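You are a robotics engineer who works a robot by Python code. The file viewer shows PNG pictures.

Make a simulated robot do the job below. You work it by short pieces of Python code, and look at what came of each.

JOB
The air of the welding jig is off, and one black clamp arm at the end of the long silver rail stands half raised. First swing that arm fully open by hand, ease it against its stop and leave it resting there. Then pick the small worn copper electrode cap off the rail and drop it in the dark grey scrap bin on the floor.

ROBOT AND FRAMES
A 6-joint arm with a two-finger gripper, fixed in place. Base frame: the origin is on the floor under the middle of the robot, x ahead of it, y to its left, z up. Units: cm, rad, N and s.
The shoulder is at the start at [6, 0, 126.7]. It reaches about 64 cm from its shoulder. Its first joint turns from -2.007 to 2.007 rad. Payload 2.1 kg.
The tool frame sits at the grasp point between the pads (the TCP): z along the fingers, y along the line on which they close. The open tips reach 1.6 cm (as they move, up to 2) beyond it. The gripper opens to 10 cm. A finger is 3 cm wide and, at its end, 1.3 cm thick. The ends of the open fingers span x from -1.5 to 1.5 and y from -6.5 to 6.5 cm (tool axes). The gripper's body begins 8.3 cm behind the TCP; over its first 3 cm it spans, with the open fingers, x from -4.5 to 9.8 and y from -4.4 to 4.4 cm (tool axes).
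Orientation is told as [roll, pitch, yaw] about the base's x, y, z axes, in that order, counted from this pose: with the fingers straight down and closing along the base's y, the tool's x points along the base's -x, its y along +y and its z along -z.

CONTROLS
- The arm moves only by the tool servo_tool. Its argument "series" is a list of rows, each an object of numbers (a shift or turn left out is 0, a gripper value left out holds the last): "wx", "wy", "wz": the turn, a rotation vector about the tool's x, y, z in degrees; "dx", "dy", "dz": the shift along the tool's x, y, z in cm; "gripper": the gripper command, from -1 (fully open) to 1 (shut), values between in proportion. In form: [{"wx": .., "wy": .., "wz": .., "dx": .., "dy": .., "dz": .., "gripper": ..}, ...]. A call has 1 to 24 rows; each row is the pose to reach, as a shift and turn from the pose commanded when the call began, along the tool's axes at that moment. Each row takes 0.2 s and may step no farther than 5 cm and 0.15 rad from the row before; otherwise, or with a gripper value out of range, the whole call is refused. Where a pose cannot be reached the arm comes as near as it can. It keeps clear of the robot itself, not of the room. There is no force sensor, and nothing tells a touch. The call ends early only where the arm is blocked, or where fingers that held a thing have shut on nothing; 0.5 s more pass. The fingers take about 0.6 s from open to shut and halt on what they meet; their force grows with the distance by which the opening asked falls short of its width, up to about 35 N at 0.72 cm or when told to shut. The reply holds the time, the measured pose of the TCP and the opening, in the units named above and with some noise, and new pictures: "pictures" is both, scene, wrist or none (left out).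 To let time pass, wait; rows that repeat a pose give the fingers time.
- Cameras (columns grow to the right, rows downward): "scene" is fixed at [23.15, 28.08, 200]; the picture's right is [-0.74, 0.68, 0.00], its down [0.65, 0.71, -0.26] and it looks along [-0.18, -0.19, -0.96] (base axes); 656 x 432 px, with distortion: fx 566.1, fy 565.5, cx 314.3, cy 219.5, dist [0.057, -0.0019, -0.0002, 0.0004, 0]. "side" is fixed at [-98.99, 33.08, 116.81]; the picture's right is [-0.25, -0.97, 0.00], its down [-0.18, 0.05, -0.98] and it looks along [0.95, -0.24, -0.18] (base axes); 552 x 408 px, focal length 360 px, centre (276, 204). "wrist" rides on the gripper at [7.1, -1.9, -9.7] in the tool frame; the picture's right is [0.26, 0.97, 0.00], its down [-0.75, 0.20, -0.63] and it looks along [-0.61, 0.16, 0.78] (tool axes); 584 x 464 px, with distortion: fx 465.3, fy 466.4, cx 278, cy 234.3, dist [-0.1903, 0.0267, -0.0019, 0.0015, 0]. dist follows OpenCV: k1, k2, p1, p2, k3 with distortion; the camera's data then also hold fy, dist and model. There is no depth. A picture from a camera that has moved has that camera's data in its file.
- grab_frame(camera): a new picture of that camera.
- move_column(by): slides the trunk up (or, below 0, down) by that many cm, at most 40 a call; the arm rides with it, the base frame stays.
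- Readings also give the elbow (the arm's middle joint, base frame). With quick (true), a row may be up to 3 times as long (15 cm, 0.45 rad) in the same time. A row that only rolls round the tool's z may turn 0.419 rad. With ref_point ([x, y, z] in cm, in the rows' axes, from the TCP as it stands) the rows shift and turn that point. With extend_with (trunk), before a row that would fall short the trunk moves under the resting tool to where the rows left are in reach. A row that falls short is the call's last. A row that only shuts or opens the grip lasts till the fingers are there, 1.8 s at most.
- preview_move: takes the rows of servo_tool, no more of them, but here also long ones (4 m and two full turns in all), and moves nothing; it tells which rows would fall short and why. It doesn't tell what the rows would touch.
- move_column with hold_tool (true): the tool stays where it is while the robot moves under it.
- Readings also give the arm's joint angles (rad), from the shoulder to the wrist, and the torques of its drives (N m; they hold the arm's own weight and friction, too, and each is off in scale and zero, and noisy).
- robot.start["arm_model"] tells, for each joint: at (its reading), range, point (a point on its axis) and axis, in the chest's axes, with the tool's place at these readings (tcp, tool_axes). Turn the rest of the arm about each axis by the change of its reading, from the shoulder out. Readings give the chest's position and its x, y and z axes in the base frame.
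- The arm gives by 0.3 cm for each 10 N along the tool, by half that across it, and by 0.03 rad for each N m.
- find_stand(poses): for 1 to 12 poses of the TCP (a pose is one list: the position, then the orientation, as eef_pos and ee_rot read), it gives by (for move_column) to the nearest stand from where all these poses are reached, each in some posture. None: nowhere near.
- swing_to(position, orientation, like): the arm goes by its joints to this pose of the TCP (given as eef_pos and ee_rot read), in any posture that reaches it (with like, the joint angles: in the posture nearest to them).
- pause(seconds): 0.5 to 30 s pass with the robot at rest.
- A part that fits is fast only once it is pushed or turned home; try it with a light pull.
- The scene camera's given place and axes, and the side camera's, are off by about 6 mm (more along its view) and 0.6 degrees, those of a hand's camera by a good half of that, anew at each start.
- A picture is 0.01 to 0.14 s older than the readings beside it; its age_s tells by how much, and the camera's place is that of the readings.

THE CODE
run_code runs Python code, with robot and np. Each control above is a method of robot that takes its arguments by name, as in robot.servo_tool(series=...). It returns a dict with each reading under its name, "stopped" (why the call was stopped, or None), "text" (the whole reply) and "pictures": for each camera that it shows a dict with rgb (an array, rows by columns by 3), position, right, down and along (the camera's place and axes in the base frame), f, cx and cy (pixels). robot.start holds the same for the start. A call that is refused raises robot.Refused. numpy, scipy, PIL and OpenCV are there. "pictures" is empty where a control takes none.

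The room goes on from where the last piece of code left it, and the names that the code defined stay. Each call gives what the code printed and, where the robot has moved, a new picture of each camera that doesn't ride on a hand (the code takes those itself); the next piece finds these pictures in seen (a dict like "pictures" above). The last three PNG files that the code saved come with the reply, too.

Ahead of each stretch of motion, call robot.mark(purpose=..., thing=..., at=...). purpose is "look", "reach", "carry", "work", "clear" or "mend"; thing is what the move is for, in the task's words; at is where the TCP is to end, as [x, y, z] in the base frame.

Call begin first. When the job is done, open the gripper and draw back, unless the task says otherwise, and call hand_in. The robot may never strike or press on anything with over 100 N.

Request:
begin()

```text
The code runs in /workdir/runs/start0.
clock: 0.0
eef_pos: [2.74, 22.97, 133.71]
ee_rot: [0.0, -0.001, 0.0]
opening: 10.01
joint angles: [-1.71, 0.052, 0.0, 1.293, 0.0, 1.796, 1.71]
joint torques: [-0.08, -4.03, -0.1, -2.84, 0.04, -0.02, 0.01]
elbow: [5.69, 3.81, 148.46]
trunk travel left (down, up): [-90.2, 8.8]
chest position: [-0.01, 0.13, 126.65]
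chest axes: [[1.0, 0.0, 0.0001], [0.0, 1.0, -0.0002], [-0.0001, 0.0002, 1.0]]
at 0 s; pictures: scene, side
```

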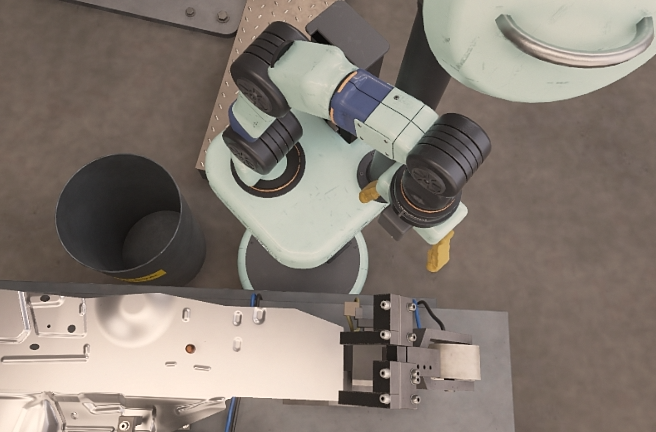

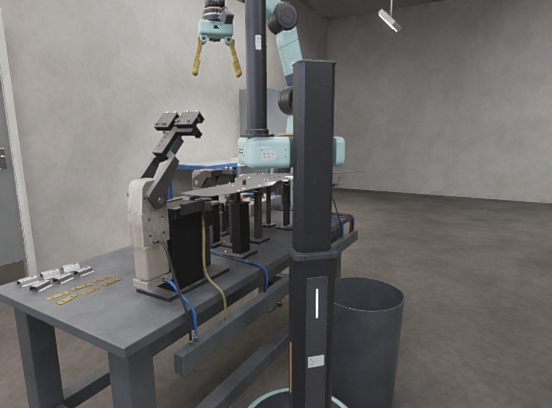

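```python
from PIL import Image
import cv2
s=robot.start
for k,v in s.items():
    if k!='pictures': print(k, v)
for k,p in s['pictures'].items():
    print(k,{a:b for a,b in p.items() if a!='rgb'})
def save(p,name,box=None,sc=2):
    im=Image.fromarray(p['rgb'] if isinstance(p,dict) else p)
    if box: im=im.crop(box)
    im=im.resize((int(im.width*sc),int(im.height*sc)),Image.BICUBIC)
    im.save(name)
w=robot.grab_frame(camera='wrist')
print(w.keys())
print({a:b for a,b in w['pictures']['wrist'].items() if a!='rgb'})
save(s['pictures']['scene'],'scene.png')
save(s['pictures']['side'],'side.png')
save(w['pictures']['wrist'],'wrist.png')
```

```text
stopped None
text clock: 0.0
eef_pos: [2.74, 22.97, 133.71]
ee_rot: [0.0, -0.001, 0.0]
opening: 10.01
joint angles: [-1.71, 0.052, 0.0, 1.293, 0.0, 1.796, 1.71]
joint torques: [-0.08, -4.03, -0.1, -2.84, 0.04, -0.02, 0.01]
elbow: [5.69, 3.81, 148.46]
trunk travel left (down, up): [-90.2, 8.8]
chest position: [-0.01, 0.13, 126.65]
chest axes: [[1.0, 0.0, 0.0001], [0.0, 1.0, -0.0002], [-0.0001, 0.0002, 1.0]]
clock 0.0
eef_pos [2.74, 22.97, 133.71]
ee_rot [0.0, -0.001, 0.0]
opening 10.01
joint angles [-1.71, 0.052, 0.0, 1.293, 0.0, 1.796, 1.71]
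joint torques [-0.08, -4.03, -0.1, -2.84, 0.04, -0.02, 0.01]
elbow [5.69, 3.81, 148.46]
trunk travel left (down, up) [-90.2, 8.8]
chest position [-0.01, 0.13, 126.65]
chest axes [[1.0, 0.0, 0.0001], [0.0, 1.0, -0.0002], [-0.0001, 0.0002, 1.0]]
arm_model {'at': [-1.71077, 0.05201, 0.0, 1.29381, -0.00017, 1.79559, 1.71042], 'range': [[-1.95477, 1.95477], [-0.31416, 2.70526], [0.0, 0.0], [0.03491, 2.56563], [-2.86234, 2.86234], [-2.00713, 2.00713], [-3.00197, 3.00197]], 'point': [[6.01, -0.03, -10.0], [6.01, -0.03, 0.0], [5.96, 0.31, 6.55], [5.43, 4.06, 21.66], [4.65, 9.62, 26.02], [2.79, 22.85, 29.08], [2.79, 22.86, 22.08]], 'axis': [[-0.0001, 0.0002, -1.0], [-0.9902, -0.1395, 0.0], [0.0, 0.0, 0.0], [-0.9902, -0.1395, 0.0], [-0.1359, 0.9653, 0.2232], [-0.9902, -0.1394, -0.0001], [0.0, 0.0003, -1.0]], 'slides': [False, False, False, False, False, False, False], 'tcp': [2.79, 22.86, 7.08], 'tool_axes': [[-1.0, -0.0002, 0.0], [-0.0002, 1.0, 0.0003], [0.0, 0.0003, -1.0]]}
scene {'position': array([ 23.15,  28.08, 200.  ]), 'right': array([-0.7377,  0.6751,  0.    ]), 'down': array([ 0.6514,  0.7118, -0.2628]), 'along': array([-0.1774, -0.1939, -0.9648]), 'f': 566.1, 'cx': 314.3, 'cy': 219.5, 'fy': 565.5, 'dist': array([ 0.057 , -0.0019, -0.0002,  0.0004,  0.    ]), 'model': 'radial', 'age_s': 0.13}
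wrist {'position': array([ -4.48,  20.98, 143.38]), 'right': array([-2.580e-01,  9.661e-01, -5.000e-04]), 'down': array([0.7508, 0.2009, 0.6292]), 'along': array([ 0.608 ,  0.1619, -0.7773]), 'f': 465.3, 'cx': 278.0, 'cy': 234.3, 'fy': 466.4, 'dist': array([-0.1903,  0.0267, -0.0019,  0.0015,  0.    ]), 'model': 'radial', 'age_s': 0.123}
side {'position': array([-98.99,  33.08, 116.81]), 'right': array([-0.2474, -0.9689,  0.    ]), 'down': array([-0.178 ,  0.0454, -0.983 ]), 'along': array([ 0.9524, -0.2431, -0.1837]), 'f': 360.2, 'cx': 276.0, 'cy': 204.0, 'age_s': 0.109}
dict_keys(['stopped', 'text', 'taken', 'pictures'])
{'position': array([ -4.48,  20.98, 143.38]), 'right': array([-2.580e-01,  9.661e-01, -5.000e-04]), 'down': array([0.7508, 0.2009, 0.6292]), 'along': array([ 0.608 ,  0.1619, -0.7773]), 'f': 465.3, 'cx': 278.0, 'cy': 234.3, 'fy': 466.4, 'dist': array([-0.1903,  0.0267, -0.0019,  0.0015,  0.    ]), 'model': 'radial', 'age_s': 0.123}
at 0 s; pictures: scene.png, side.png, wrist.png
```

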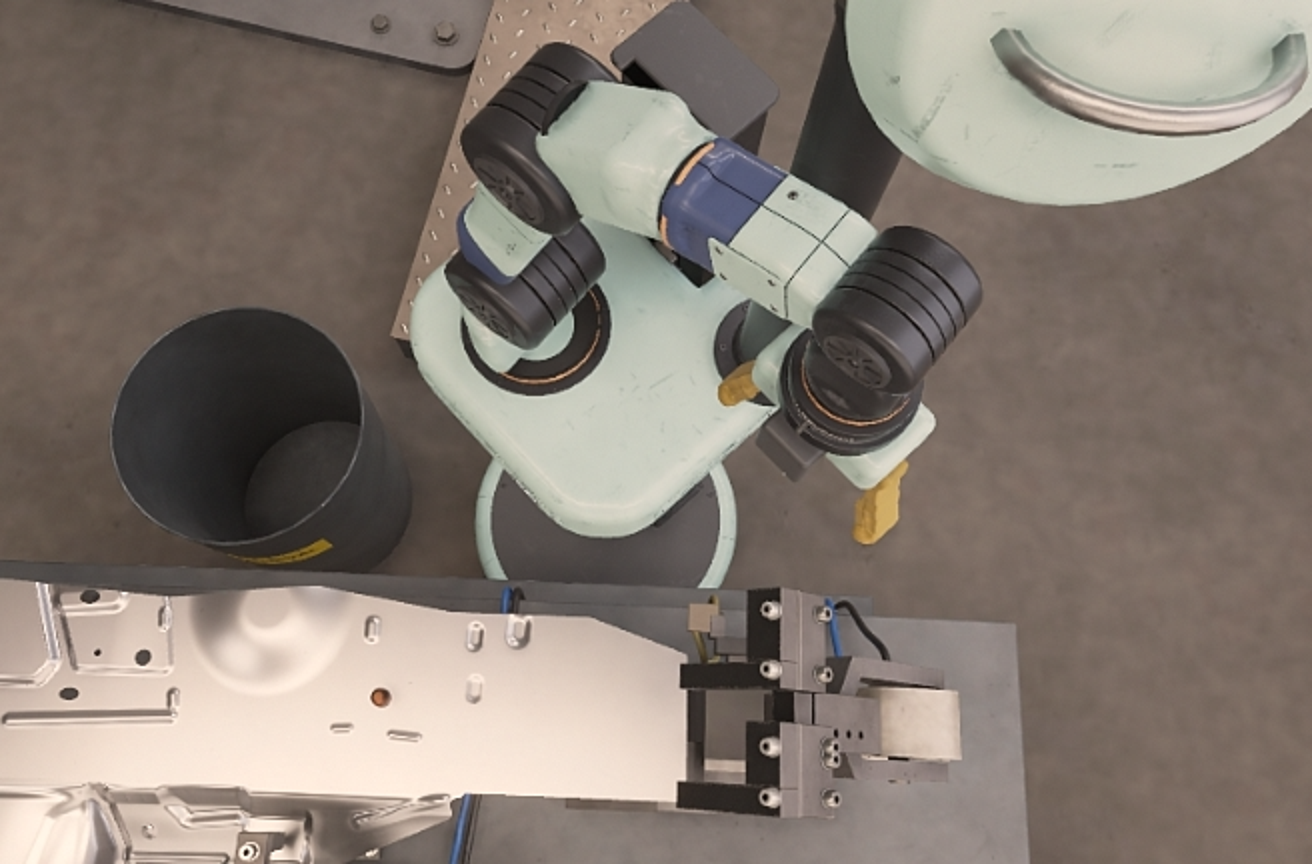

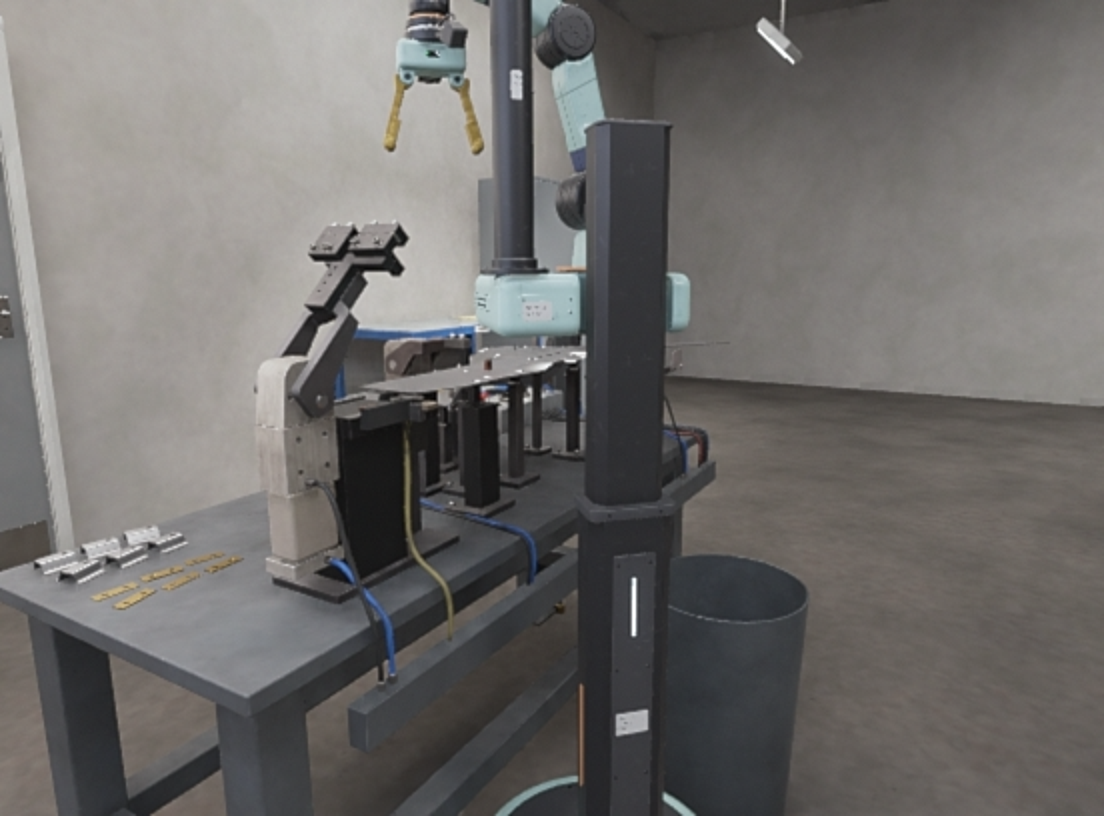

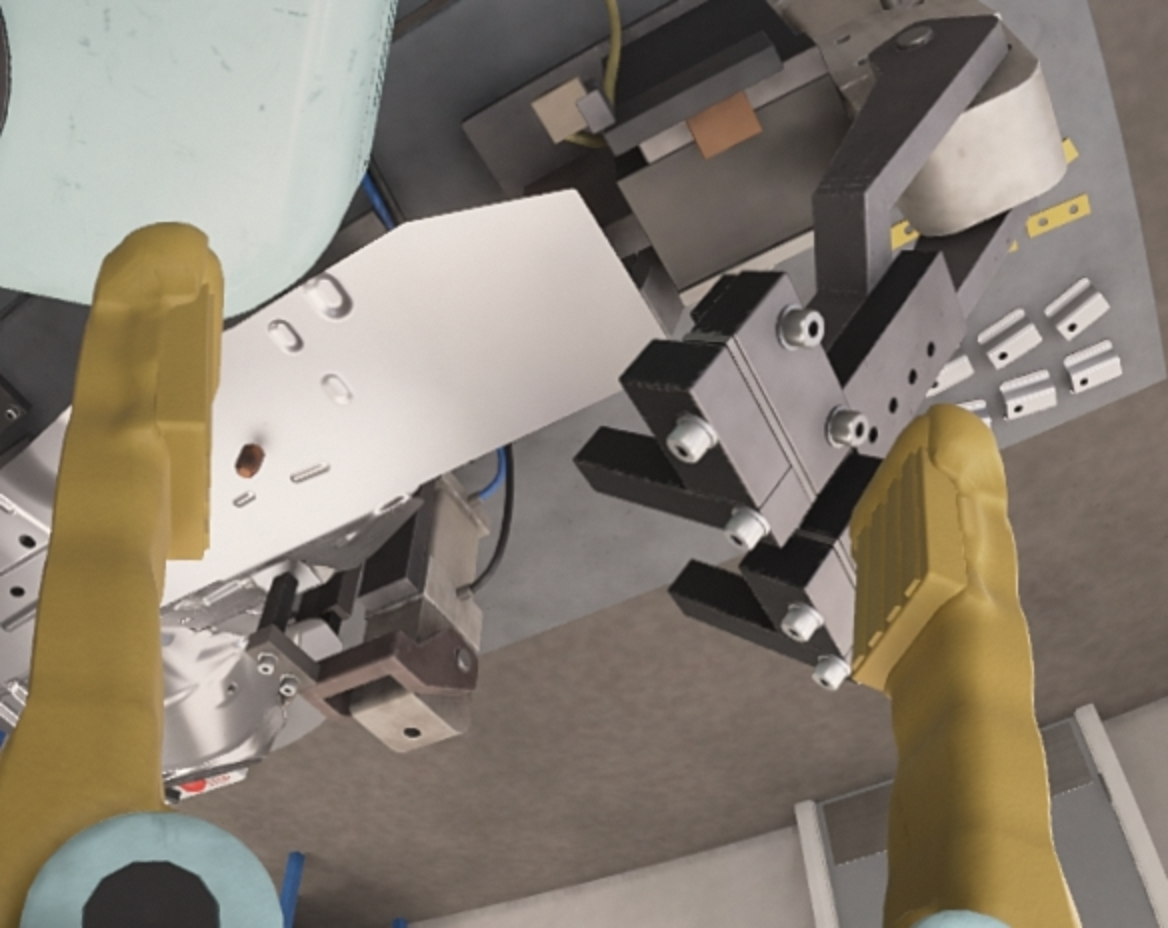

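```python
from PIL import ImageDraw
def avg(cam,n=6):
    ps=[robot.grab_frame(camera=cam)['pictures'][cam] for _ in range(n)]
    p=dict(ps[0]); p['rgb']=np.mean([q['rgb'].astype(float) for q in ps],0).round().astype(np.uint8)
    for k in ['position','right','down','along']: p[k]=np.mean([q[k] for q in ps],0)
    return p
P0={c:avg(c) for c in ['scene','side','wrist']}
def zoom(p,name,box,sc,gamma=1.0,grid=10,pts=None,lines=None):
    a=(255*(p['rgb']/255.)**gamma).astype(np.uint8)
    im=Image.fromarray(a).crop(box); im=im.resize((int(im.width*sc),int(im.height*sc)),Image.BICUBIC)
    d=ImageDraw.Draw(im)
    T=lambda u,v:((u-box[0]+.5)*sc,(v-box[1]+.5)*sc)
    if grid:
        for u in range((box[0]//grid+1)*grid,box[2],grid):
            x=T(u,0)[0]; d.line([(x,0),(x,8)],fill=(255,255,0)); d.text((x+2,8),str(u),fill=(255,255,0))
            for v in range((box[1]//grid+1)*grid,box[3],grid):
                y=T(0,v)[1]; d.ellipse([x-1,y-1,x+1,y+1],fill=(0,255,255))
        for v in range((box[1]//grid+1)*grid,box[3],grid):
            y=T(0,v)[1]; d.line([(0,y),(8,y)],fill=(255,255,0)); d.text((10,y-5),str(v),fill=(255,255,0))
    if pts is not None:
        for q in pts:
            x,y=T(*proj(p,q)); d.ellipse([x-3,y-3,x+3,y+3],outline=(255,0,0))
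    if lines is not None:
        for a,b in lines:
            d.line([T(*proj(p,a)),T(*proj(p,b))],fill=(0,255,0))
    im.save(name)
def Kd(p):
    return np.array([[p['f'],0,p['cx']],[0,p.get('fy',p['f']),p['cy']],[0,0,1.]]), np.array(p.get('dist',np.zeros(5)),float)
def ray(p,u,v):
    K,D=Kd(p)
    x,y=cv2.undistortPointsIter(np.array([[[u,v]]],float),K,D,None,None,(3,100,1e-9))[0,0]
    d=x*p['right']+y*p['down']+p['along']; return np.array(p['position']),d/np.linalg.norm(d)
def proj(p,X):
    K,D=Kd(p); X=np.array(X,float)-p['position']
    c=np.array([X@p['right'],X@p['down'],X@p['along']])
    return cv2.projectPoints(c[None],np.zeros(3),np.zeros(3),K,D)[0][0,0]
def tri(obs):
    from scipy.optimize import least_squares
    A=np.zeros((3,3));b=np.zeros(3)
    for p,u,v in obs:
        o,d=ray(p,u,v); M=np.eye(3)-np.outer(d,d); A+=M;b+=M@o
    X=np.linalg.solve(A,b)
    r=least_squares(lambda X:np.concatenate([proj(p,X)-[u,v] for p,u,v in obs]),X)
    return r.x.round(2), r.fun.round(1)
def onz(p,u,v,z):
    o,d=ray(p,u,v); return o+d*(z-o[2])/d[2]
zoom(P0['scene'],'a.png',(325,280,495,420),7,0.7)
zoom(P0['side'],'b.png',(115,100,225,240),8,0.7)
zoom(P0['wrist'],'c.png',(270,0,584,360),3.2,0.7,grid=20)
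```

```text
at 0 s; pictures: a.png, b.png, c.png
```

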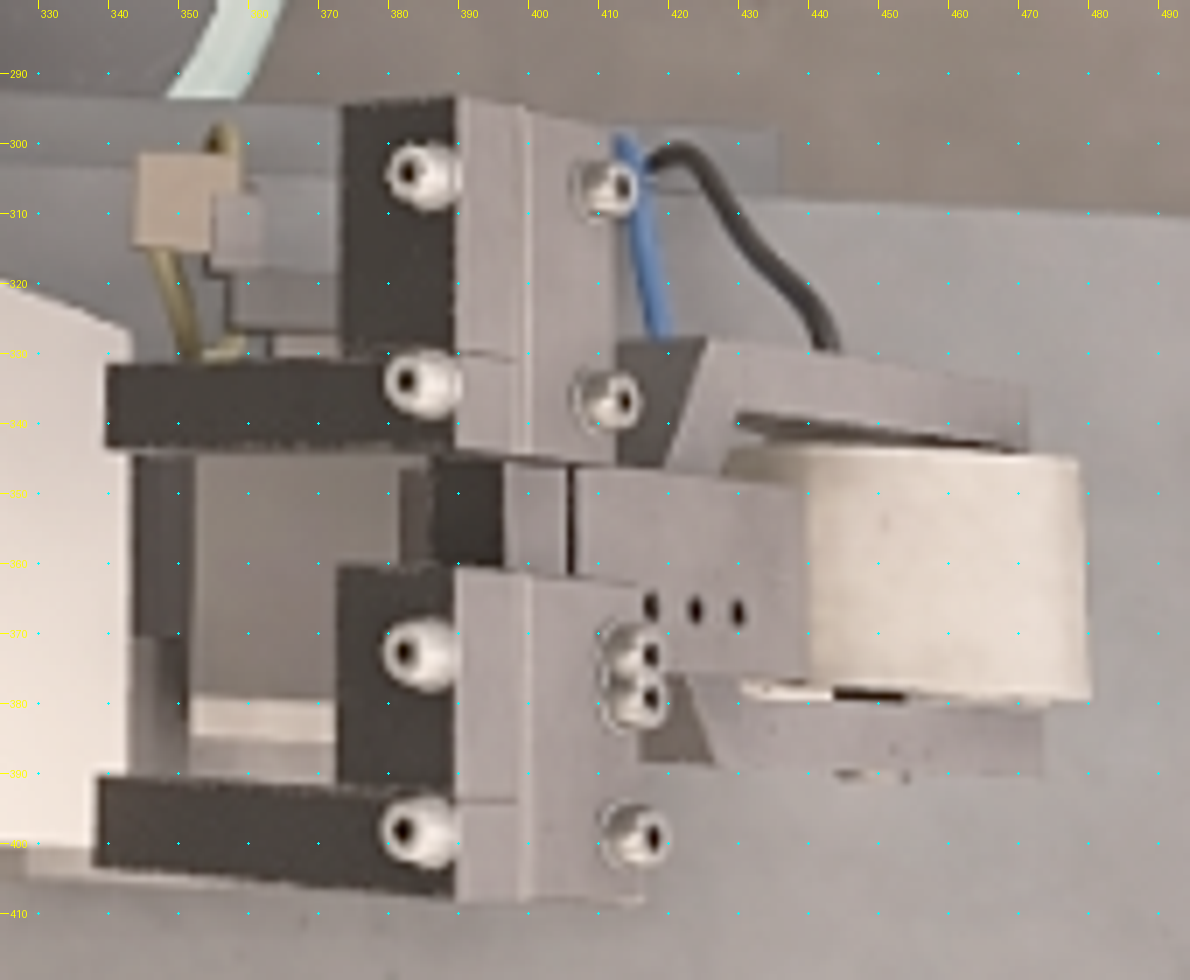

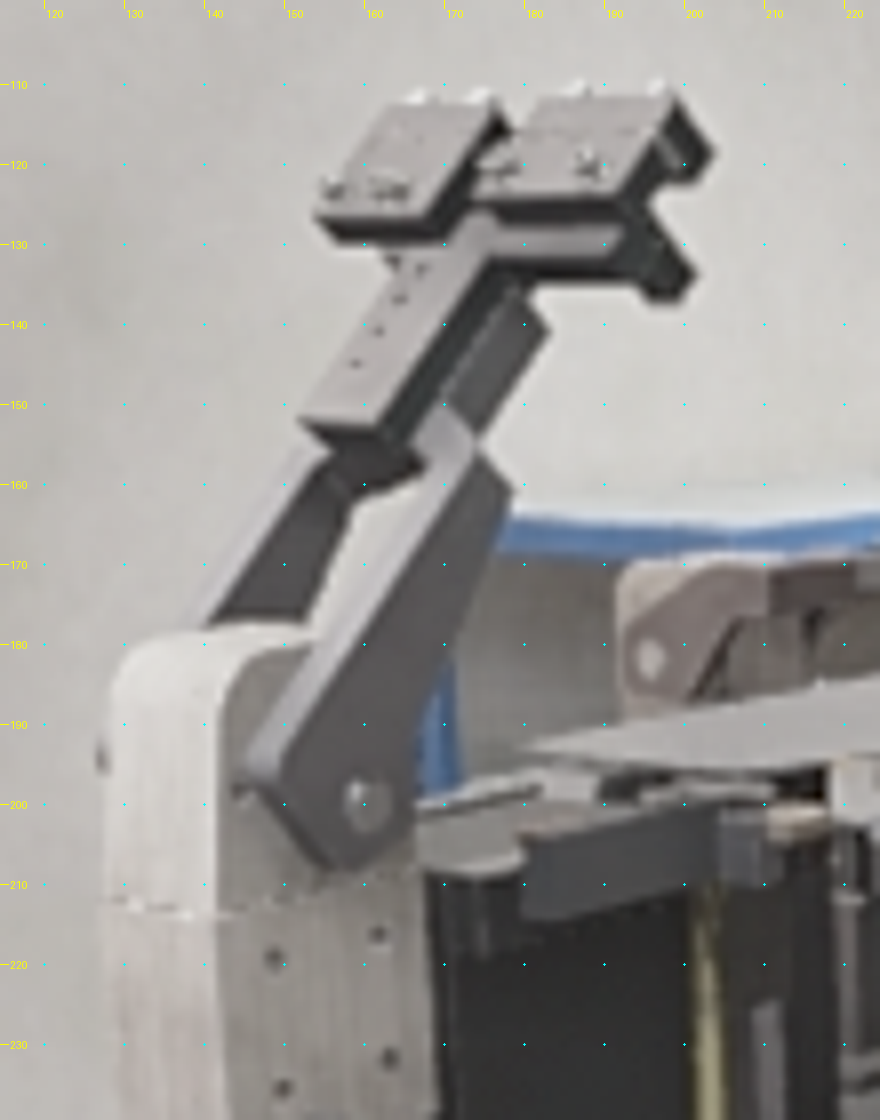

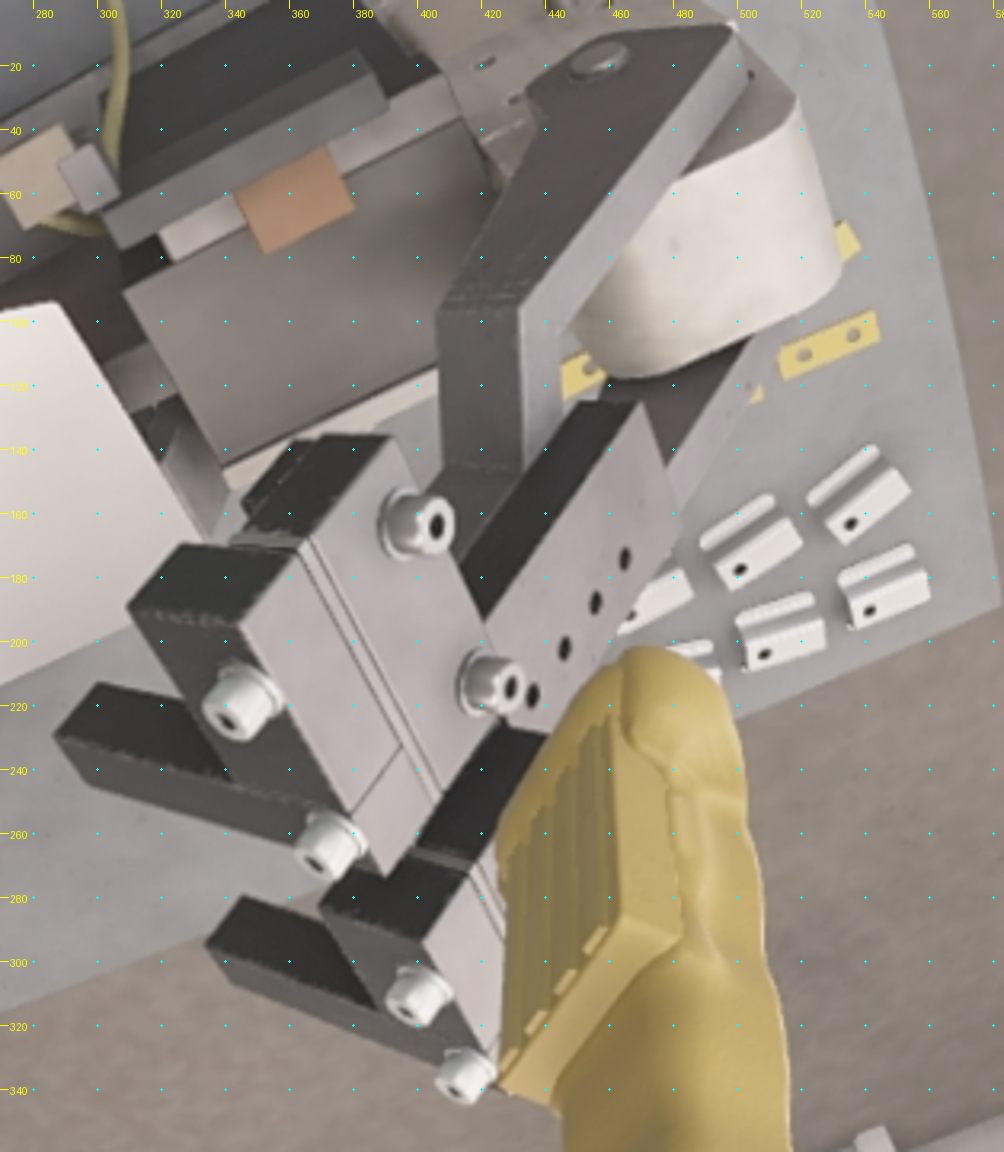

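```python
from scipy.optimize import least_squares
from scipy.spatial.transform import Rotation as Rot
np.set_printoptions(suppress=True,precision=3,linewidth=160)
S=lambda x,y:('scene',325+x/7-.5,280+y/7-.5)
D_=lambda x,y:('side',115+x/8-.5,100+y/8-.5)
W=lambda x,y:('wrist',270+x/3.2-.5,y/3.2-.5)
OBS={
'B1':[S(408,172),W(228,718),D_(659,83)],
'B2':[S(406,381),W(317,860),D_(582,85)],
'B3':[S(404,652),W(408,1008),D_(482,91)],
'B4':[S(403,830),W(457,1087),D_(422,93)],
'T1':[S(622,187),W(437,526),D_(585,163)],
'T2':[S(624,401),W(511,688),D_(503,166)],
'C1':[S(457,96),W(243,625),D_(675,95)],
'C2':[S(342,105),W(128,607),D_(716,153)],
'C3':[S(455,450),W(388,875)],
'C4':[S(455,568),W(424,944),D_(497,101)],
'C5':[S(338,566),W(320,906)],
'C6':[S(455,902),D_(392,104)],
'C7':[S(612,124),W(391,436),D_(620,196)],
'C8':[S(645,905),D_(313,215)],
'F1n':[S(107,366),W(54,738)],
'F1f':[S(105,447),W(90,785)],
'F2n':[S(96,777),W(205,944)],
'F2f':[S(93,864),W(229,981)],
'h1':[S(738,613),W(625,559),D_(356,363)],
'h2':[S(695,610),W(596,603),D_(378,331)],
'h3':[S(651,606),W(565,648),D_(400,299)],
'piv':[W(598,58),D_(367,806)],
'fork':[S(707,338),W(521,308),D_(476,443)],
'forkb':[W(438,312),D_(514,490)],
'forkr':[S(1030,388),W(732,28),D_(277,772)],
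'barn':[S(805,486),W(641,402),D_(372,425)],
'barf':[S(808,678),W(683,522),D_(299,421)],
'cap':[('scene',190,348.5),('wrist',124.5,230),('side',244,182)],
'railc':[S(131,330),('wrist',287,94.3)],
}
def adj(p,x):
    q=dict(p); R=Rot.from_rotvec(x[3:6]).as_matrix()
    q['position']=p['position']+x[:3]
    for k in ['right','down','along']: q[k]=R@p[k]
    return q
names=list(OBS); cams=['scene','side','wrist']
X0=np.array([tri([(P0[c],u,v) for c,u,v in OBS[n]])[0] for n in names])
def res(x):
    C={c:adj(P0[c],x[6*i:6*i+6]) for i,c in enumerate(cams)}
    X=x[18:].reshape(-1,3); r=[]
    for n,Xi in zip(names,X):
        for c,u,v in OBS[n]: r+=list((proj(C[c],Xi)-[u,v])/0.5)
    for i,k in enumerate([1,1,.55]):
        r+=list(x[6*i:6*i+3]/(0.45*k))+list(x[6*i+3:6*i+6]/(0.007*k))
    return np.array(r)
r=least_squares(res,np.r_[np.zeros(18),X0.ravel()],loss='soft_l1')
print(r.x[:18].reshape(3,6), np.abs(r.fun).max(), r.fun.std())
C0={c:adj(P0[c],r.x[6*i:6*i+6]) for i,c in enumerate(cams)}
PT=dict(zip(names,r.x[18:].reshape(-1,3)))
for n,x0 in zip(names,X0): print(n,PT[n],x0)
```

```text
[[-0.012  0.224 -0.401  0.006  0.002 -0.002]
 [-0.206 -0.092  0.039  0.007  0.009 -0.001]
 [ 0.062 -0.034  0.083 -0.002 -0.009 -0.001]] 2.2403598598701016 0.5957118997869917
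B1 [ 10.073  28.317 123.219] [  9.72  28.21 123.32]
B2 [ 12.844  31.108 123.214] [ 12.49  30.97 123.28]
B3 [ 16.321  34.608 123.235] [ 16.    34.45 123.22]
B4 [ 18.513  36.839 123.257] [ 18.21  36.67 123.21]
T1 [  6.773  31.393 120.681] [  6.39  31.21 120.94]
T2 [  9.691  34.322 120.72 ] [  9.31  34.11 120.89]
C1 [  8.325  27.973 122.955] [  7.96  27.86 123.1 ]
C2 [  9.747  26.509 120.958] [  9.4   26.43 121.06]
C3 [ 13.024  32.689 123.019] [ 12.79  32.59 122.87]
C4 [ 14.577  34.188 123.071] [ 14.24  34.02 123.09]
C5 [ 15.968  32.792 121.012] [ 15.77  32.71 120.78]
C6 [ 18.711  38.325 123.064] [ 18.9   37.67 124.01]
C7 [  5.845  30.344 119.51 ] [  5.45  30.17 119.83]
C8 [ 15.81   41.357 118.892] [ 16.01  40.66 119.76]
F1n [ 16.313  26.984 116.733] [ 16.22  26.93 116.28]
F1f [ 17.443  28.172 116.764] [ 17.35  28.12 116.33]
F2n [ 21.978  32.675 116.692] [ 21.88  32.59 116.28]
F2f [ 23.164  33.794 116.709] [ 23.07  33.71 116.29]
h1 [  9.786  39.515 113.621] [  9.38  39.21 113.93]
h2 [ 10.566  38.738 114.723] [ 10.16  38.46 115.  ]
h3 [ 11.333  37.943 115.822] [ 10.94  37.68 116.05]
piv [ 1.106 39.552 99.108] [ 0.54 39.3  99.99]
fork [  5.568  35.421 110.849] [  5.17  35.14 111.32]
forkb [  6.781  34.207 109.177] [  6.11  33.97 110.01]
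forkr [ -1.259  42.241 100.824] [ -1.59  41.83 101.55]
barn [  6.569  38.922 111.719] [  6.17  38.6  112.14]
barf [  9.301  41.699 111.634] [  8.89  41.36 112.  ]
cap [35.843 11.198 98.475] [35.86 10.94 98.06]
railc [13.676 26.49  97.755] [13.55 26.41 96.87]
at 0 s; pictures: none, as the robot has not moved
```

```python
a=PT['B4']-PT['B1']; a[2]=0; a/=np.linalg.norm(a); rr=np.array([a[1],-a[0],0]); Z=np.array([0,0,1.])
print(a,rr,np.degrees(np.arctan2(a[1],a[0])))
H=PT['piv'].copy()
J=lambda X:np.array([(X-H)@rr,(X-H)@a,(X-H)[2]])
for p,q in [('h1','h3'),('C7','C1'),('forkr','fork'),('barf','h3'),('C8','C6'),('F1f','C3'),('F2f','C6'),('C2','C1'),('forkb','fork')]:
    d=J(PT[q])-J(PT[p]); print(p,q,d,np.degrees(np.arctan2(d[2],d[0])))
th0=np.radians(45.3)
for n in names:
    j=J(PT[n]); print(n,j,' arm: l %.2f n %.2f'%(j[0]*np.cos(th0)+j[2]*np.sin(th0),-j[0]*np.sin(th0)+j[2]*np.cos(th0)))
zoom(P0['side'],'a.png',(170,0,370,200),5,0.7,grid=20)
zoom(P0['side'],'b.png',(100,150,400,330),4,0.7,grid=20)
zoom(P0['wrist'],'c.png',(0,100,300,420),3.2,0.9,grid=20)
```

```text
[0.704 0.711 0.   ] [ 0.711 -0.704  0.   ] 45.27600989452332
h1 h3 [ 2.205 -0.028  2.201] 44.944491326784195
C7 C1 [3.43  0.061 3.446] 45.12883918679664
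forkr fork [ 9.65  -0.041 10.025] 46.0915208339138
barf h3 [ 4.086 -1.239  4.188] 45.70705973068489
C8 C6 [ 4.195 -0.113  4.172] 44.84021286879827
F1f C3 [-6.319  0.1    6.256] 135.28667830939122
F2f C6 [-6.352  0.086  6.355] 134.9877560350949
C2 C1 [-2.041  0.039  1.998] 135.6126665789799
forkb fork [-1.716  0.009  1.672] 135.73846222136672
B1 [14.277 -1.672 24.111]  arm: l 27.18 n 6.81
B2 [14.282  2.26  24.106]  arm: l 27.18 n 6.80
B3 [14.289  7.194 24.126]  arm: l 27.20 n 6.81
B4 [14.277 10.322 24.149]  arm: l 27.21 n 6.84
T1 [ 9.768 -1.809 21.573]  arm: l 22.20 n 8.23
T2 [ 9.78   2.325 21.612]  arm: l 22.24 n 8.25
C1 [13.277 -3.147 23.847]  arm: l 26.29 n 7.34
C2 [15.318 -3.186 21.85 ]  arm: l 26.31 n 4.48
C3 [13.297  3.511 23.911]  arm: l 26.35 n 7.37
C4 [13.346  5.669 23.963]  arm: l 26.42 n 7.37
C5 [15.317  5.656 21.904]  arm: l 26.34 n 4.52
C6 [13.372 11.517 23.956]  arm: l 26.43 n 7.35
C7 [ 9.847 -3.208 20.402]  arm: l 21.43 n 7.35
C8 [ 9.177 11.63  19.784]  arm: l 20.52 n 7.39
F1n [19.649  1.771 17.625]  arm: l 26.35 n -1.57
F1f [19.616  3.411 17.656]  arm: l 26.35 n -1.52
F2n [19.669  9.802 17.584]  arm: l 26.33 n -1.61
F2f [19.724 11.43  17.601]  arm: l 26.38 n -1.64
h1 [ 6.193  6.081 14.513]  arm: l 14.67 n 5.81
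h2 [ 7.294  6.079 15.615]  arm: l 16.23 n 5.80
h3 [ 8.398  6.053 16.714]  arm: l 17.79 n 5.79
piv [0. 0. 0.]  arm: l 0.00 n 0.00
fork [ 6.078  0.205 11.741]  arm: l 12.62 n 3.94
forkb [ 7.794  0.196 10.069]  arm: l 12.64 n 1.54
forkr [-3.573  0.246  1.716]  arm: l -1.29 n 3.75
barn [ 4.325  3.397 12.61 ]  arm: l 12.01 n 5.80
barf [ 4.312  7.292 12.526]  arm: l 11.94 n 5.75
cap [44.633  4.298 -0.633]  arm: l 30.94 n -32.17
railc [18.123 -0.436 -1.354]  arm: l 11.79 n -13.83
at 0 s; pictures: a.png, b.png, c.png
```

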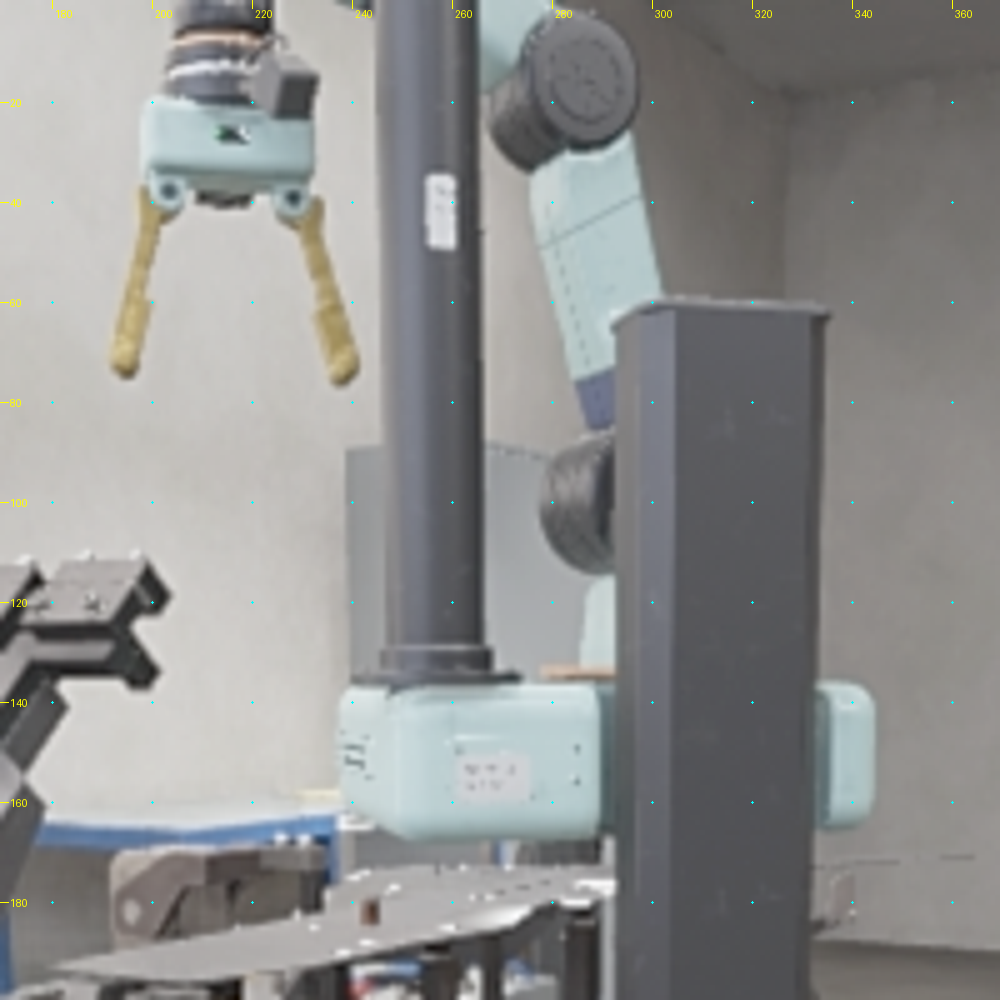

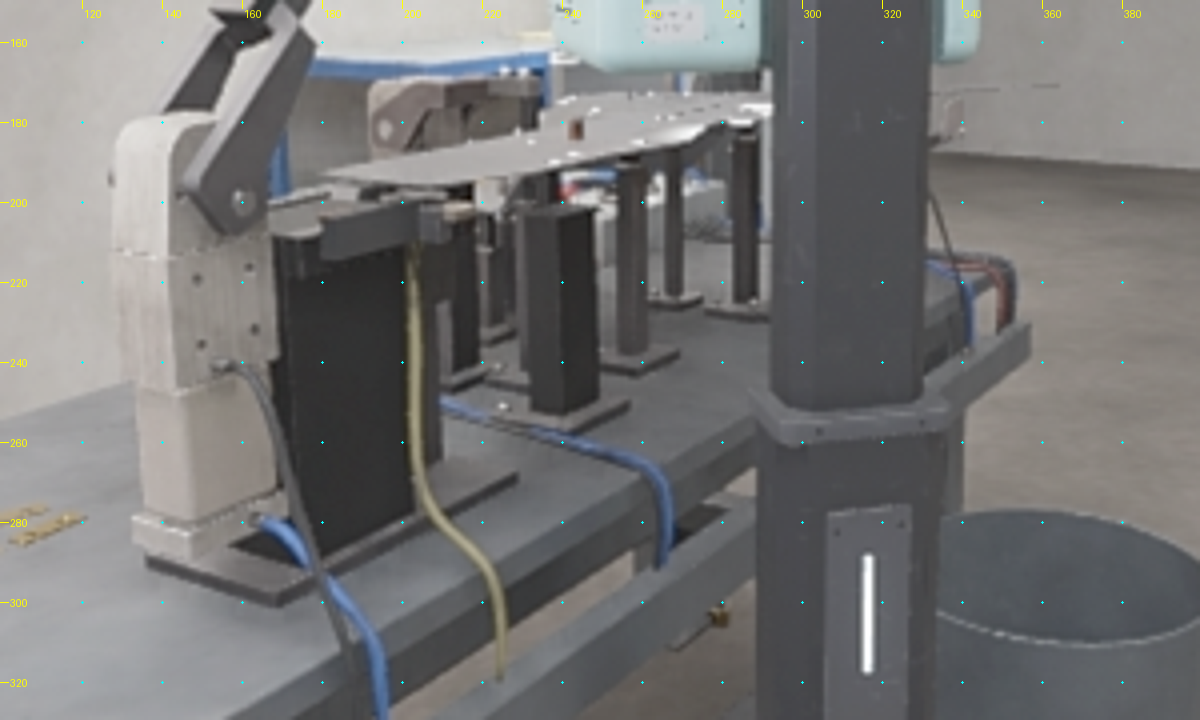

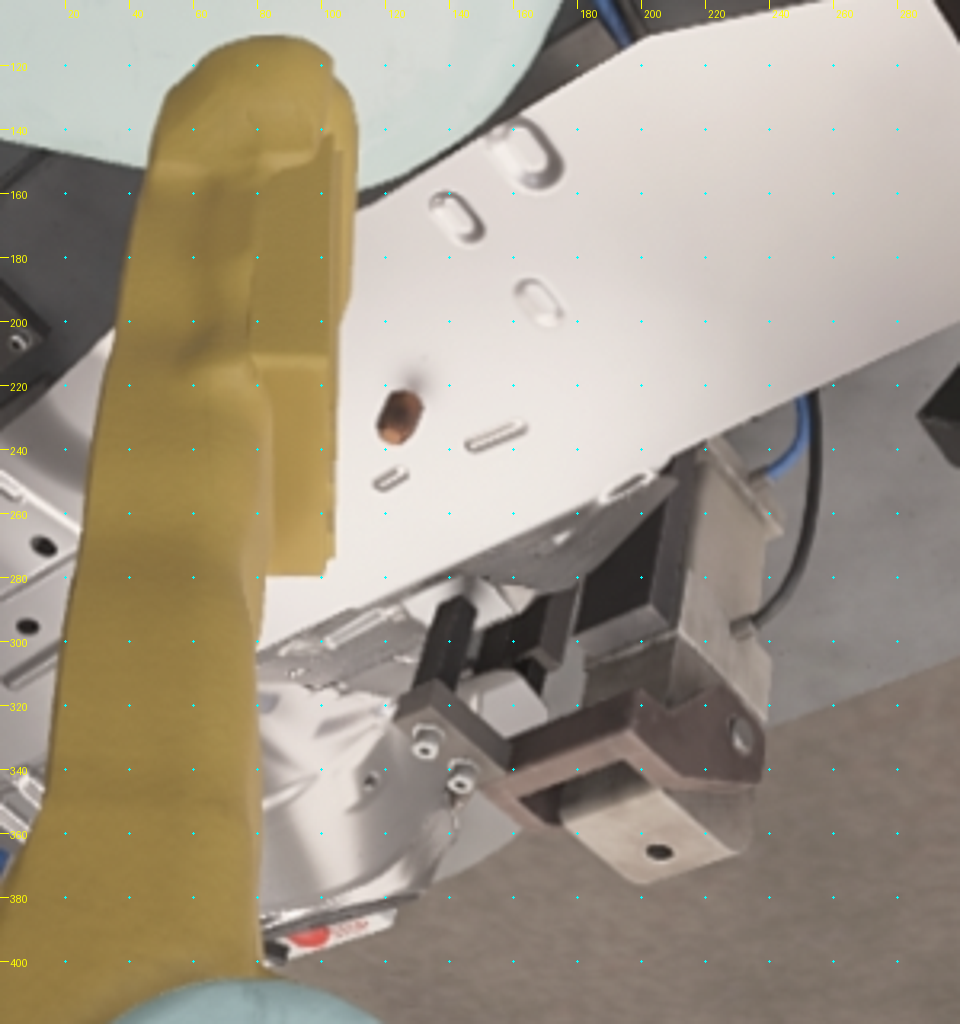

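```python
AM=s['arm_model']; AT=np.array(AM['at']); AX=np.array(AM['axis']); APT=np.array(AM['point']); RNG=np.array(AM['range'])
IDX=[0,1,3,4,5,6]
chest=np.array(s['chest position'])
def fk(q,ch=None,full=False):
    ch=chest if ch is None else ch
    R=np.eye(3); t=np.zeros(3); pts=[];axs=[]
    for i in range(7):
        pts.append(R@APT[i]+t+ch); axs.append(R@AX[i])
        if i==2: continue
        Ri=Rot.from_rotvec(AX[i]/np.linalg.norm(AX[i])*(q[i]-AT[i])).as_matrix()
        t=t+R@(APT[i]-Ri@APT[i]); R=R@Ri
    p=R@np.array(AM['tcp'])+t+ch; Rt=R@np.array(AM['tool_axes']).T
    return (p,Rt,np.array(pts),np.array(axs)) if full else (p,Rt)
def ik(p,R,q0,ch=None):
    def f(x):
        q=np.zeros(7); q[IDX]=x; pp,RR=fk(q,ch)
        return np.r_[pp-p,20*Rot.from_matrix(RR@R.T).as_rotvec()]
    x0=np.clip(np.array(q0)[IDX],RNG[IDX,0]+1e-4,RNG[IDX,1]-1e-4)
    r=least_squares(f,x0,bounds=(RNG[IDX,0],RNG[IDX,1])); q=np.zeros(7); q[IDX]=r.x
    return q,np.linalg.norm(r.fun)
R0=np.diag([-1.,1,-1])
def e2R(e): return Rot.from_euler('xyz',e).as_matrix()@R0
def R2e(R): return Rot.from_matrix(R@R0.T).as_euler('xyz')
def armpt(th,l,n,aa):
    th=np.radians(th); return H+aa*a+(l*np.cos(th)-n*np.sin(th))*rr+(l*np.sin(th)+n*np.cos(th))*Z
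def Rp(pitch):
    p=np.radians(pitch); z=-rr*np.cos(p)-Z*np.sin(p); return np.c_[np.cross(a,z),a,z]
q=np.array(s['joint angles'])
for pit in [80,60,45,30,20,10,0]:
    for back in [0,5]:
        R=Rp(pit); q1,e=ik(armpt(45,25.5,0,2.6)-back*R[:,2],R,q); print(pit,back,q1,round(e,2),fk(q1,full=True)[2][5])
    q=q1
for th,pit in [(45,15),(60,25),(75,35),(90,42),(105,45),(120,42),(135,30)]:
    q,e=ik(armpt(th,25.5,0,2.6),Rp(pit),q); print(th,pit,armpt(th,25.5,0,2.6),q,round(e,2),fk(q,full=True)[2][5])
sc=C0['scene']; sd=C0['side']
print('chest',[ (onz(sc,u,v,115),J(onz(sc,u,v,115))) for u,v in [(300,268),(325,258),(270,253),(388,205),(208,180)]])
# bin rim
rim_s=[(56,216),(120,153.5),(181,212),(120,272),(75,170),(163,171),(163,254),(74,255)]
rim_d=[(403.7,298),(362,277.5),(370,310.5),(335,302.5),(390,282)]
def binres(x):
    r=[]
    for p,L in [(sc,rim_s),(sd,rim_d)]:
        t=np.linspace(0,2*np.pi,720); c=np.array([proj(p,[x[0]+x[3]*np.cos(k),x[1]+x[3]*np.sin(k),x[2]]) for k in t])
        for u in L:
            d=np.linalg.norm(c-u,axis=1); i=d.argmin(); tg=c[(i+1)%720]-c[i-1]; tg/=np.linalg.norm(tg); w_=np.array(u)-c[i]; r.append(tg[0]*w_[1]-tg[1]*w_[0])
    return r
rb=least_squares(binres,[32,-35,55,15]); print(rb.x,np.round(rb.fun,1))
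zoom(P0['scene'],'a.png',(30,130,230,300),5,0.6,grid=20,pts=[[rb.x[0]+rb.x[3]*np.cos(k),rb.x[1]+rb.x[3]*np.sin(k),rb.x[2]] for k in np.linspace(0,6.28,30)])
zoom(P0['wrist'],'b.png',(400,180,560,464),4,0.9,grid=20)
```

```text
80 0 [-1.123  0.326  0.     1.773  0.197  0.994  1.8  ] 0.0 [ 18.459  26.02  138.805]
80 5 [-1.094  0.254  0.     1.628  0.178  1.212  1.816] 0.0 [ 19.076  25.409 143.729]
60 0 [-0.872  0.318  0.     1.929  0.654  0.96   1.251] 0.0 [ 23.559  20.971 136.194]
60 5 [-0.78   0.232  0.     1.821  0.576  1.162  1.306] 0.0 [ 25.335  19.211 140.524]
45 0 [-0.704  0.409  0.     1.989  0.932  1.071  0.877] 0.0 [ 26.796  17.766 132.7  ]
45 5 [-0.577  0.338  0.     1.895  0.816  1.248  0.949] 0.0 [ 29.308  15.278 136.235]
30 0 [-0.579  0.57   0.     1.995  1.106  1.245  0.597] 0.0 [ 29.282  15.307 128.145]
30 5 [-0.432  0.53   0.     1.903  0.97   1.388  0.669] 0.0 [ 32.358  12.26  130.645]
20 0 [-0.522  0.706  0.     1.969  1.177  1.376  0.458] 0.0 [ 30.435  14.167 124.671]
20 5 [-0.37   0.69   0.     1.871  1.036  1.495  0.526] 0.0 [ 33.773  10.86  126.381]
10 0 [-0.489  0.855  0.     1.92   1.228  1.513  0.35 ] 0.0 [ 31.142  13.468 120.967]
10 5 [-0.333  0.866  0.     1.81   1.085  1.61   0.414] 0.0 [ 34.64   10.003 121.835]
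0 0 [-0.478  1.012  0.     1.849  1.269  1.656  0.268] 0.0 [ 31.381  13.232 117.147]
0 5 [-0.321  1.052  0.     1.723  1.129  1.734  0.33 ] 0.0 [ 34.933   9.713 117.147]
45 15 [ 15.747  28.711 117.139] [-0.503  0.779  0.     1.947  1.205  1.444  0.4  ] 0.0 [ 30.846  13.76  122.841]
60 25 [ 11.995  32.427 121.192] [-0.737  0.474  0.     2.017  1.256  1.258  0.689] 0.0 [ 26.16   18.399 130.495]
75 35 [  7.625  36.755 123.739] [-1.029  0.342  0.     1.882  1.169  1.044  1.103] 0.0 [ 20.426  24.074 136.362]
90 42 [  2.936  41.399 124.608] [-1.292  0.415  0.     1.607  0.97   0.911  1.526] 0.0 [ 14.549  29.893 139.33 ]
105 45 [ -1.754  46.044 123.739] [-1.477  0.616  0.     1.273  0.799  0.867  1.843] 0.0 [  9.298  35.094 139.295]
120 42 [ -6.123  50.372 121.192] [-1.584  0.864  0.     0.984  0.807  0.805  1.933] 0.0 [  5.492  38.864 135.911]
135 30 [ -9.876  54.088 117.139] [-1.629  1.121  0.     0.861  1.237  0.66   1.562] 0.0 [  3.659  40.679 128.14 ]
chest [(array([ 14.114,  16.016, 115.   ]), array([25.804, -7.568, 15.892])), (array([ 10.281,  17.442, 115.   ]), array([22.077, -9.253, 15.892])), (array([ 15.927,  11.218, 115.   ]), array([30.469, -9.702, 15.892])), (array([ -2.675,  17.904, 115.   ]), array([ 12.547, -18.042,  15.892])), (array([ 15.353,  -4.147, 115.   ]), array([ 40.873, -21.023,  15.892]))]
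[ 32.946 -38.858  49.132  16.894] [-0.5 -0.2 -0.   0.5  2.4 -2.7  2.4 -2.2  0.8 -0.8  0.1 -0.3  1.5]
at 0 s; pictures: a.png, b.png
```

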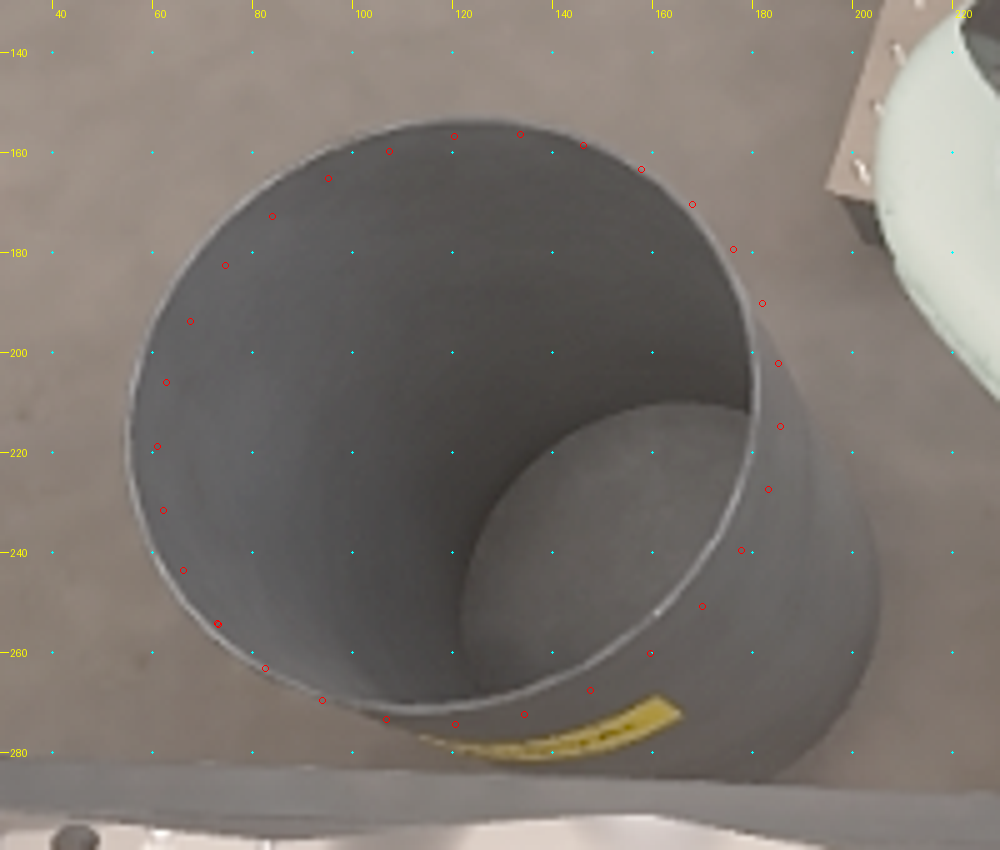

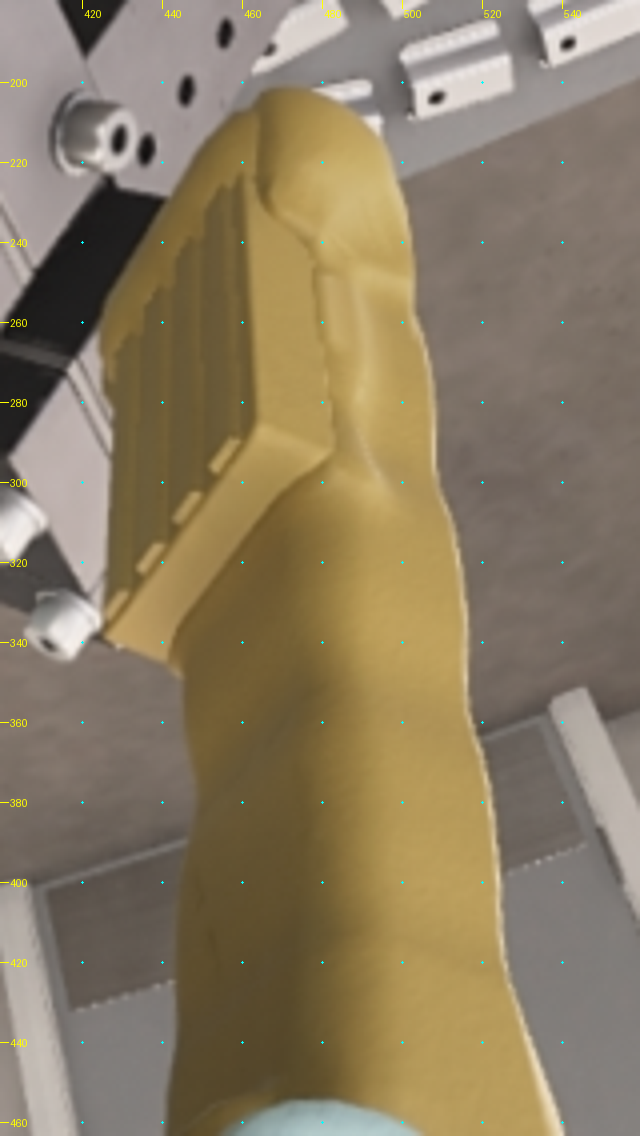

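```python
from scipy.spatial.transform import Slerp
CMD=[np.array(s['eef_pos'],float),e2R(s['ee_rot'])]
pf,Rf=fk(AT); print(pf,R2e(Rf))
LOG=[]
def rows_of(poses,grips=None):
    p0,Rc=CMD; rows=[]
    for i,(p,R) in enumerate(poses):
        d=Rc.T@(p-p0); w_=np.degrees(Rot.from_matrix(Rc.T@R).as_rotvec())
        row=dict(dx=d[0],dy=d[1],dz=d[2],wx=w_[0],wy=w_[1],wz=w_[2])
        if grips is not None and grips[i] is not None: row['gripper']=grips[i]
        rows.append({k:float(v) for k,v in row.items()})
    return rows
def steps(poses):
    L=[tuple(CMD)]+list(poses)
    return max(np.linalg.norm(x[0]-y[0]) for x,y in zip(L,L[1:])),max(Rot.from_matrix(x[1].T@y[1]).magnitude() for x,y in zip(L,L[1:]))
def go(poses,grips=None,**kw):
    o=robot.servo_tool(series=rows_of(poses,grips),**kw)
    CMD[0],CMD[1]=np.array(poses[-1][0]),np.array(poses[-1][1]); LOG.append(o)
    print(o['text']); print('stopped',o['stopped'],'err tool',CMD[1].T@(np.array(o['eef_pos'])-CMD[0]),Rot.from_matrix(CMD[1].T@e2R(o['ee_rot'])).as_rotvec())
    return o
G=lambda w_:1-w_/5
def ease(n): t=np.arange(1,n+1)/n; return t*t*(3-2*t)
def bez(Ps,t):
    Ps=[np.array(p,float) for p in Ps]
    while len(Ps)>1: Ps=[(1-t)*x+t*y for x,y in zip(Ps,Ps[1:])]
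    return Ps[0]
def slerp(Ra,Rb,t): return Ra@Rot.from_rotvec(t*Rot.from_matrix(Ra.T@Rb).as_rotvec()).as_matrix()
JW=lambda r_,a_,z_:H+r_*rr+a_*a+z_*Z
Rg=Rp(12); pg=armpt(45,25.5,-0.2,2.6); pre=pg-4.5*Rg[:,2]
print(J(pg),J(pre))
ts=ease(18)
poses=[(bez([CMD[0],JW(21,-5,33),JW(27,2.6,21),pre],t),slerp(CMD[1],Rg,t)) for t in ts]
grips=[G(10-5*min(1,t*1.3)) for t in ts]
q=np.array(s['joint angles'])
for p,R in poses:
    q,e=ik(p,R,q); print(J(p),q,round(e,2))
print(steps(poses))
print(robot.preview_move(series=rows_of(poses,grips))['text'])
def box(th,l,n,aa):
    V=[armpt(th,x,y,z) for x in l for y in n for z in aa]
    return [(V[i],V[j]) for i in range(8) for j in range(i+1,8) if bin(i^j).count('1')==1]
def model(th): return box(th,(24.75,26.35),(-1.45,7.5),(1.8,3.45))+box(th,(24.75,26.35),(-1.45,7.5),(9.8,11.45))+box(th,(24.75,26.35),(4.6,7.5),(-3.2,1.8))+box(th,(12,23.5),(4,5.85),(3.4,7.3))+[(JW(0,-1,0),JW(0,9,0))]
zoom(C0['scene'],'a.png',(325,280,495,420),7,0.7,lines=model(45))
zoom(C0['side'],'b.png',(115,100,225,240),8,0.7,lines=model(45))
zoom(C0['wrist'],'c.png',(270,0,584,360),3.2,0.7,grid=20,lines=model(45))
```

```text
[  2.78  22.99 133.73] [ 0. -0.  0.]
[18.173  2.6   17.89 ] [22.574  2.6   18.825]
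[ 13.048 -10.481  34.557] [-1.692  0.04   0.     1.312  0.01   1.784  1.7  ] 0.0
[ 13.662 -10.046  34.401] [-1.63   0.009  0.     1.358  0.042  1.753  1.66 ] 0.0
[14.606 -9.352 34.083] [-1.527 -0.031  0.     1.425  0.096  1.71   1.59 ] 0.0
[15.803 -8.425 33.539] [-1.386 -0.067  0.     1.504  0.17   1.66   1.488] 0.0
[17.166 -7.299 32.721] [-1.217 -0.087  0.     1.587  0.26   1.613  1.356] 0.0
[18.603 -6.021 31.612] [-1.037 -0.076  0.     1.664  0.359  1.575  1.206] 0.0
[20.018 -4.65  30.231] [-0.866 -0.03   0.     1.728  0.456  1.547  1.055] 0.0
[21.32  -3.253 28.64 ] [-0.72   0.05   0.     1.773  0.546  1.528  0.917] 0.0
[22.425 -1.904 26.928] [-0.603  0.157  0.     1.798  0.627  1.516  0.801] 0.0
[23.271 -0.671 25.205] [-0.514  0.279  0.     1.804  0.702  1.513  0.707] 0.0
[23.817  0.388 23.58 ] [-0.45   0.403  0.     1.798  0.773  1.516  0.634] 0.0
[24.058  1.234 22.146] [-0.405  0.519  0.     1.79   0.84   1.526  0.578] 0.0
[24.021  1.853 20.969] [-0.376  0.619  0.     1.785  0.902  1.537  0.535] 0.0
[23.768  2.256 20.078] [-0.359  0.7    0.     1.788  0.96   1.549  0.5  ] 0.0
[23.39   2.479 19.462] [-0.351  0.761  0.     1.799  1.01   1.56   0.47 ] 0.0
[22.993  2.574 19.083] [-0.348  0.803  0.     1.814  1.049  1.569  0.447] 0.0
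[22.69   2.598 18.886] [-0.348  0.827  0.     1.827  1.076  1.574  0.431] 0.0
[22.574  2.6   18.825] [-0.349  0.835  0.     1.833  1.085  1.576  0.425] 0.0
(np.float64(2.485388540874678), 0.1276855375038265)
every row is in reach
at 0 s; pictures: scene, side, a.png, b.png, c.png
```

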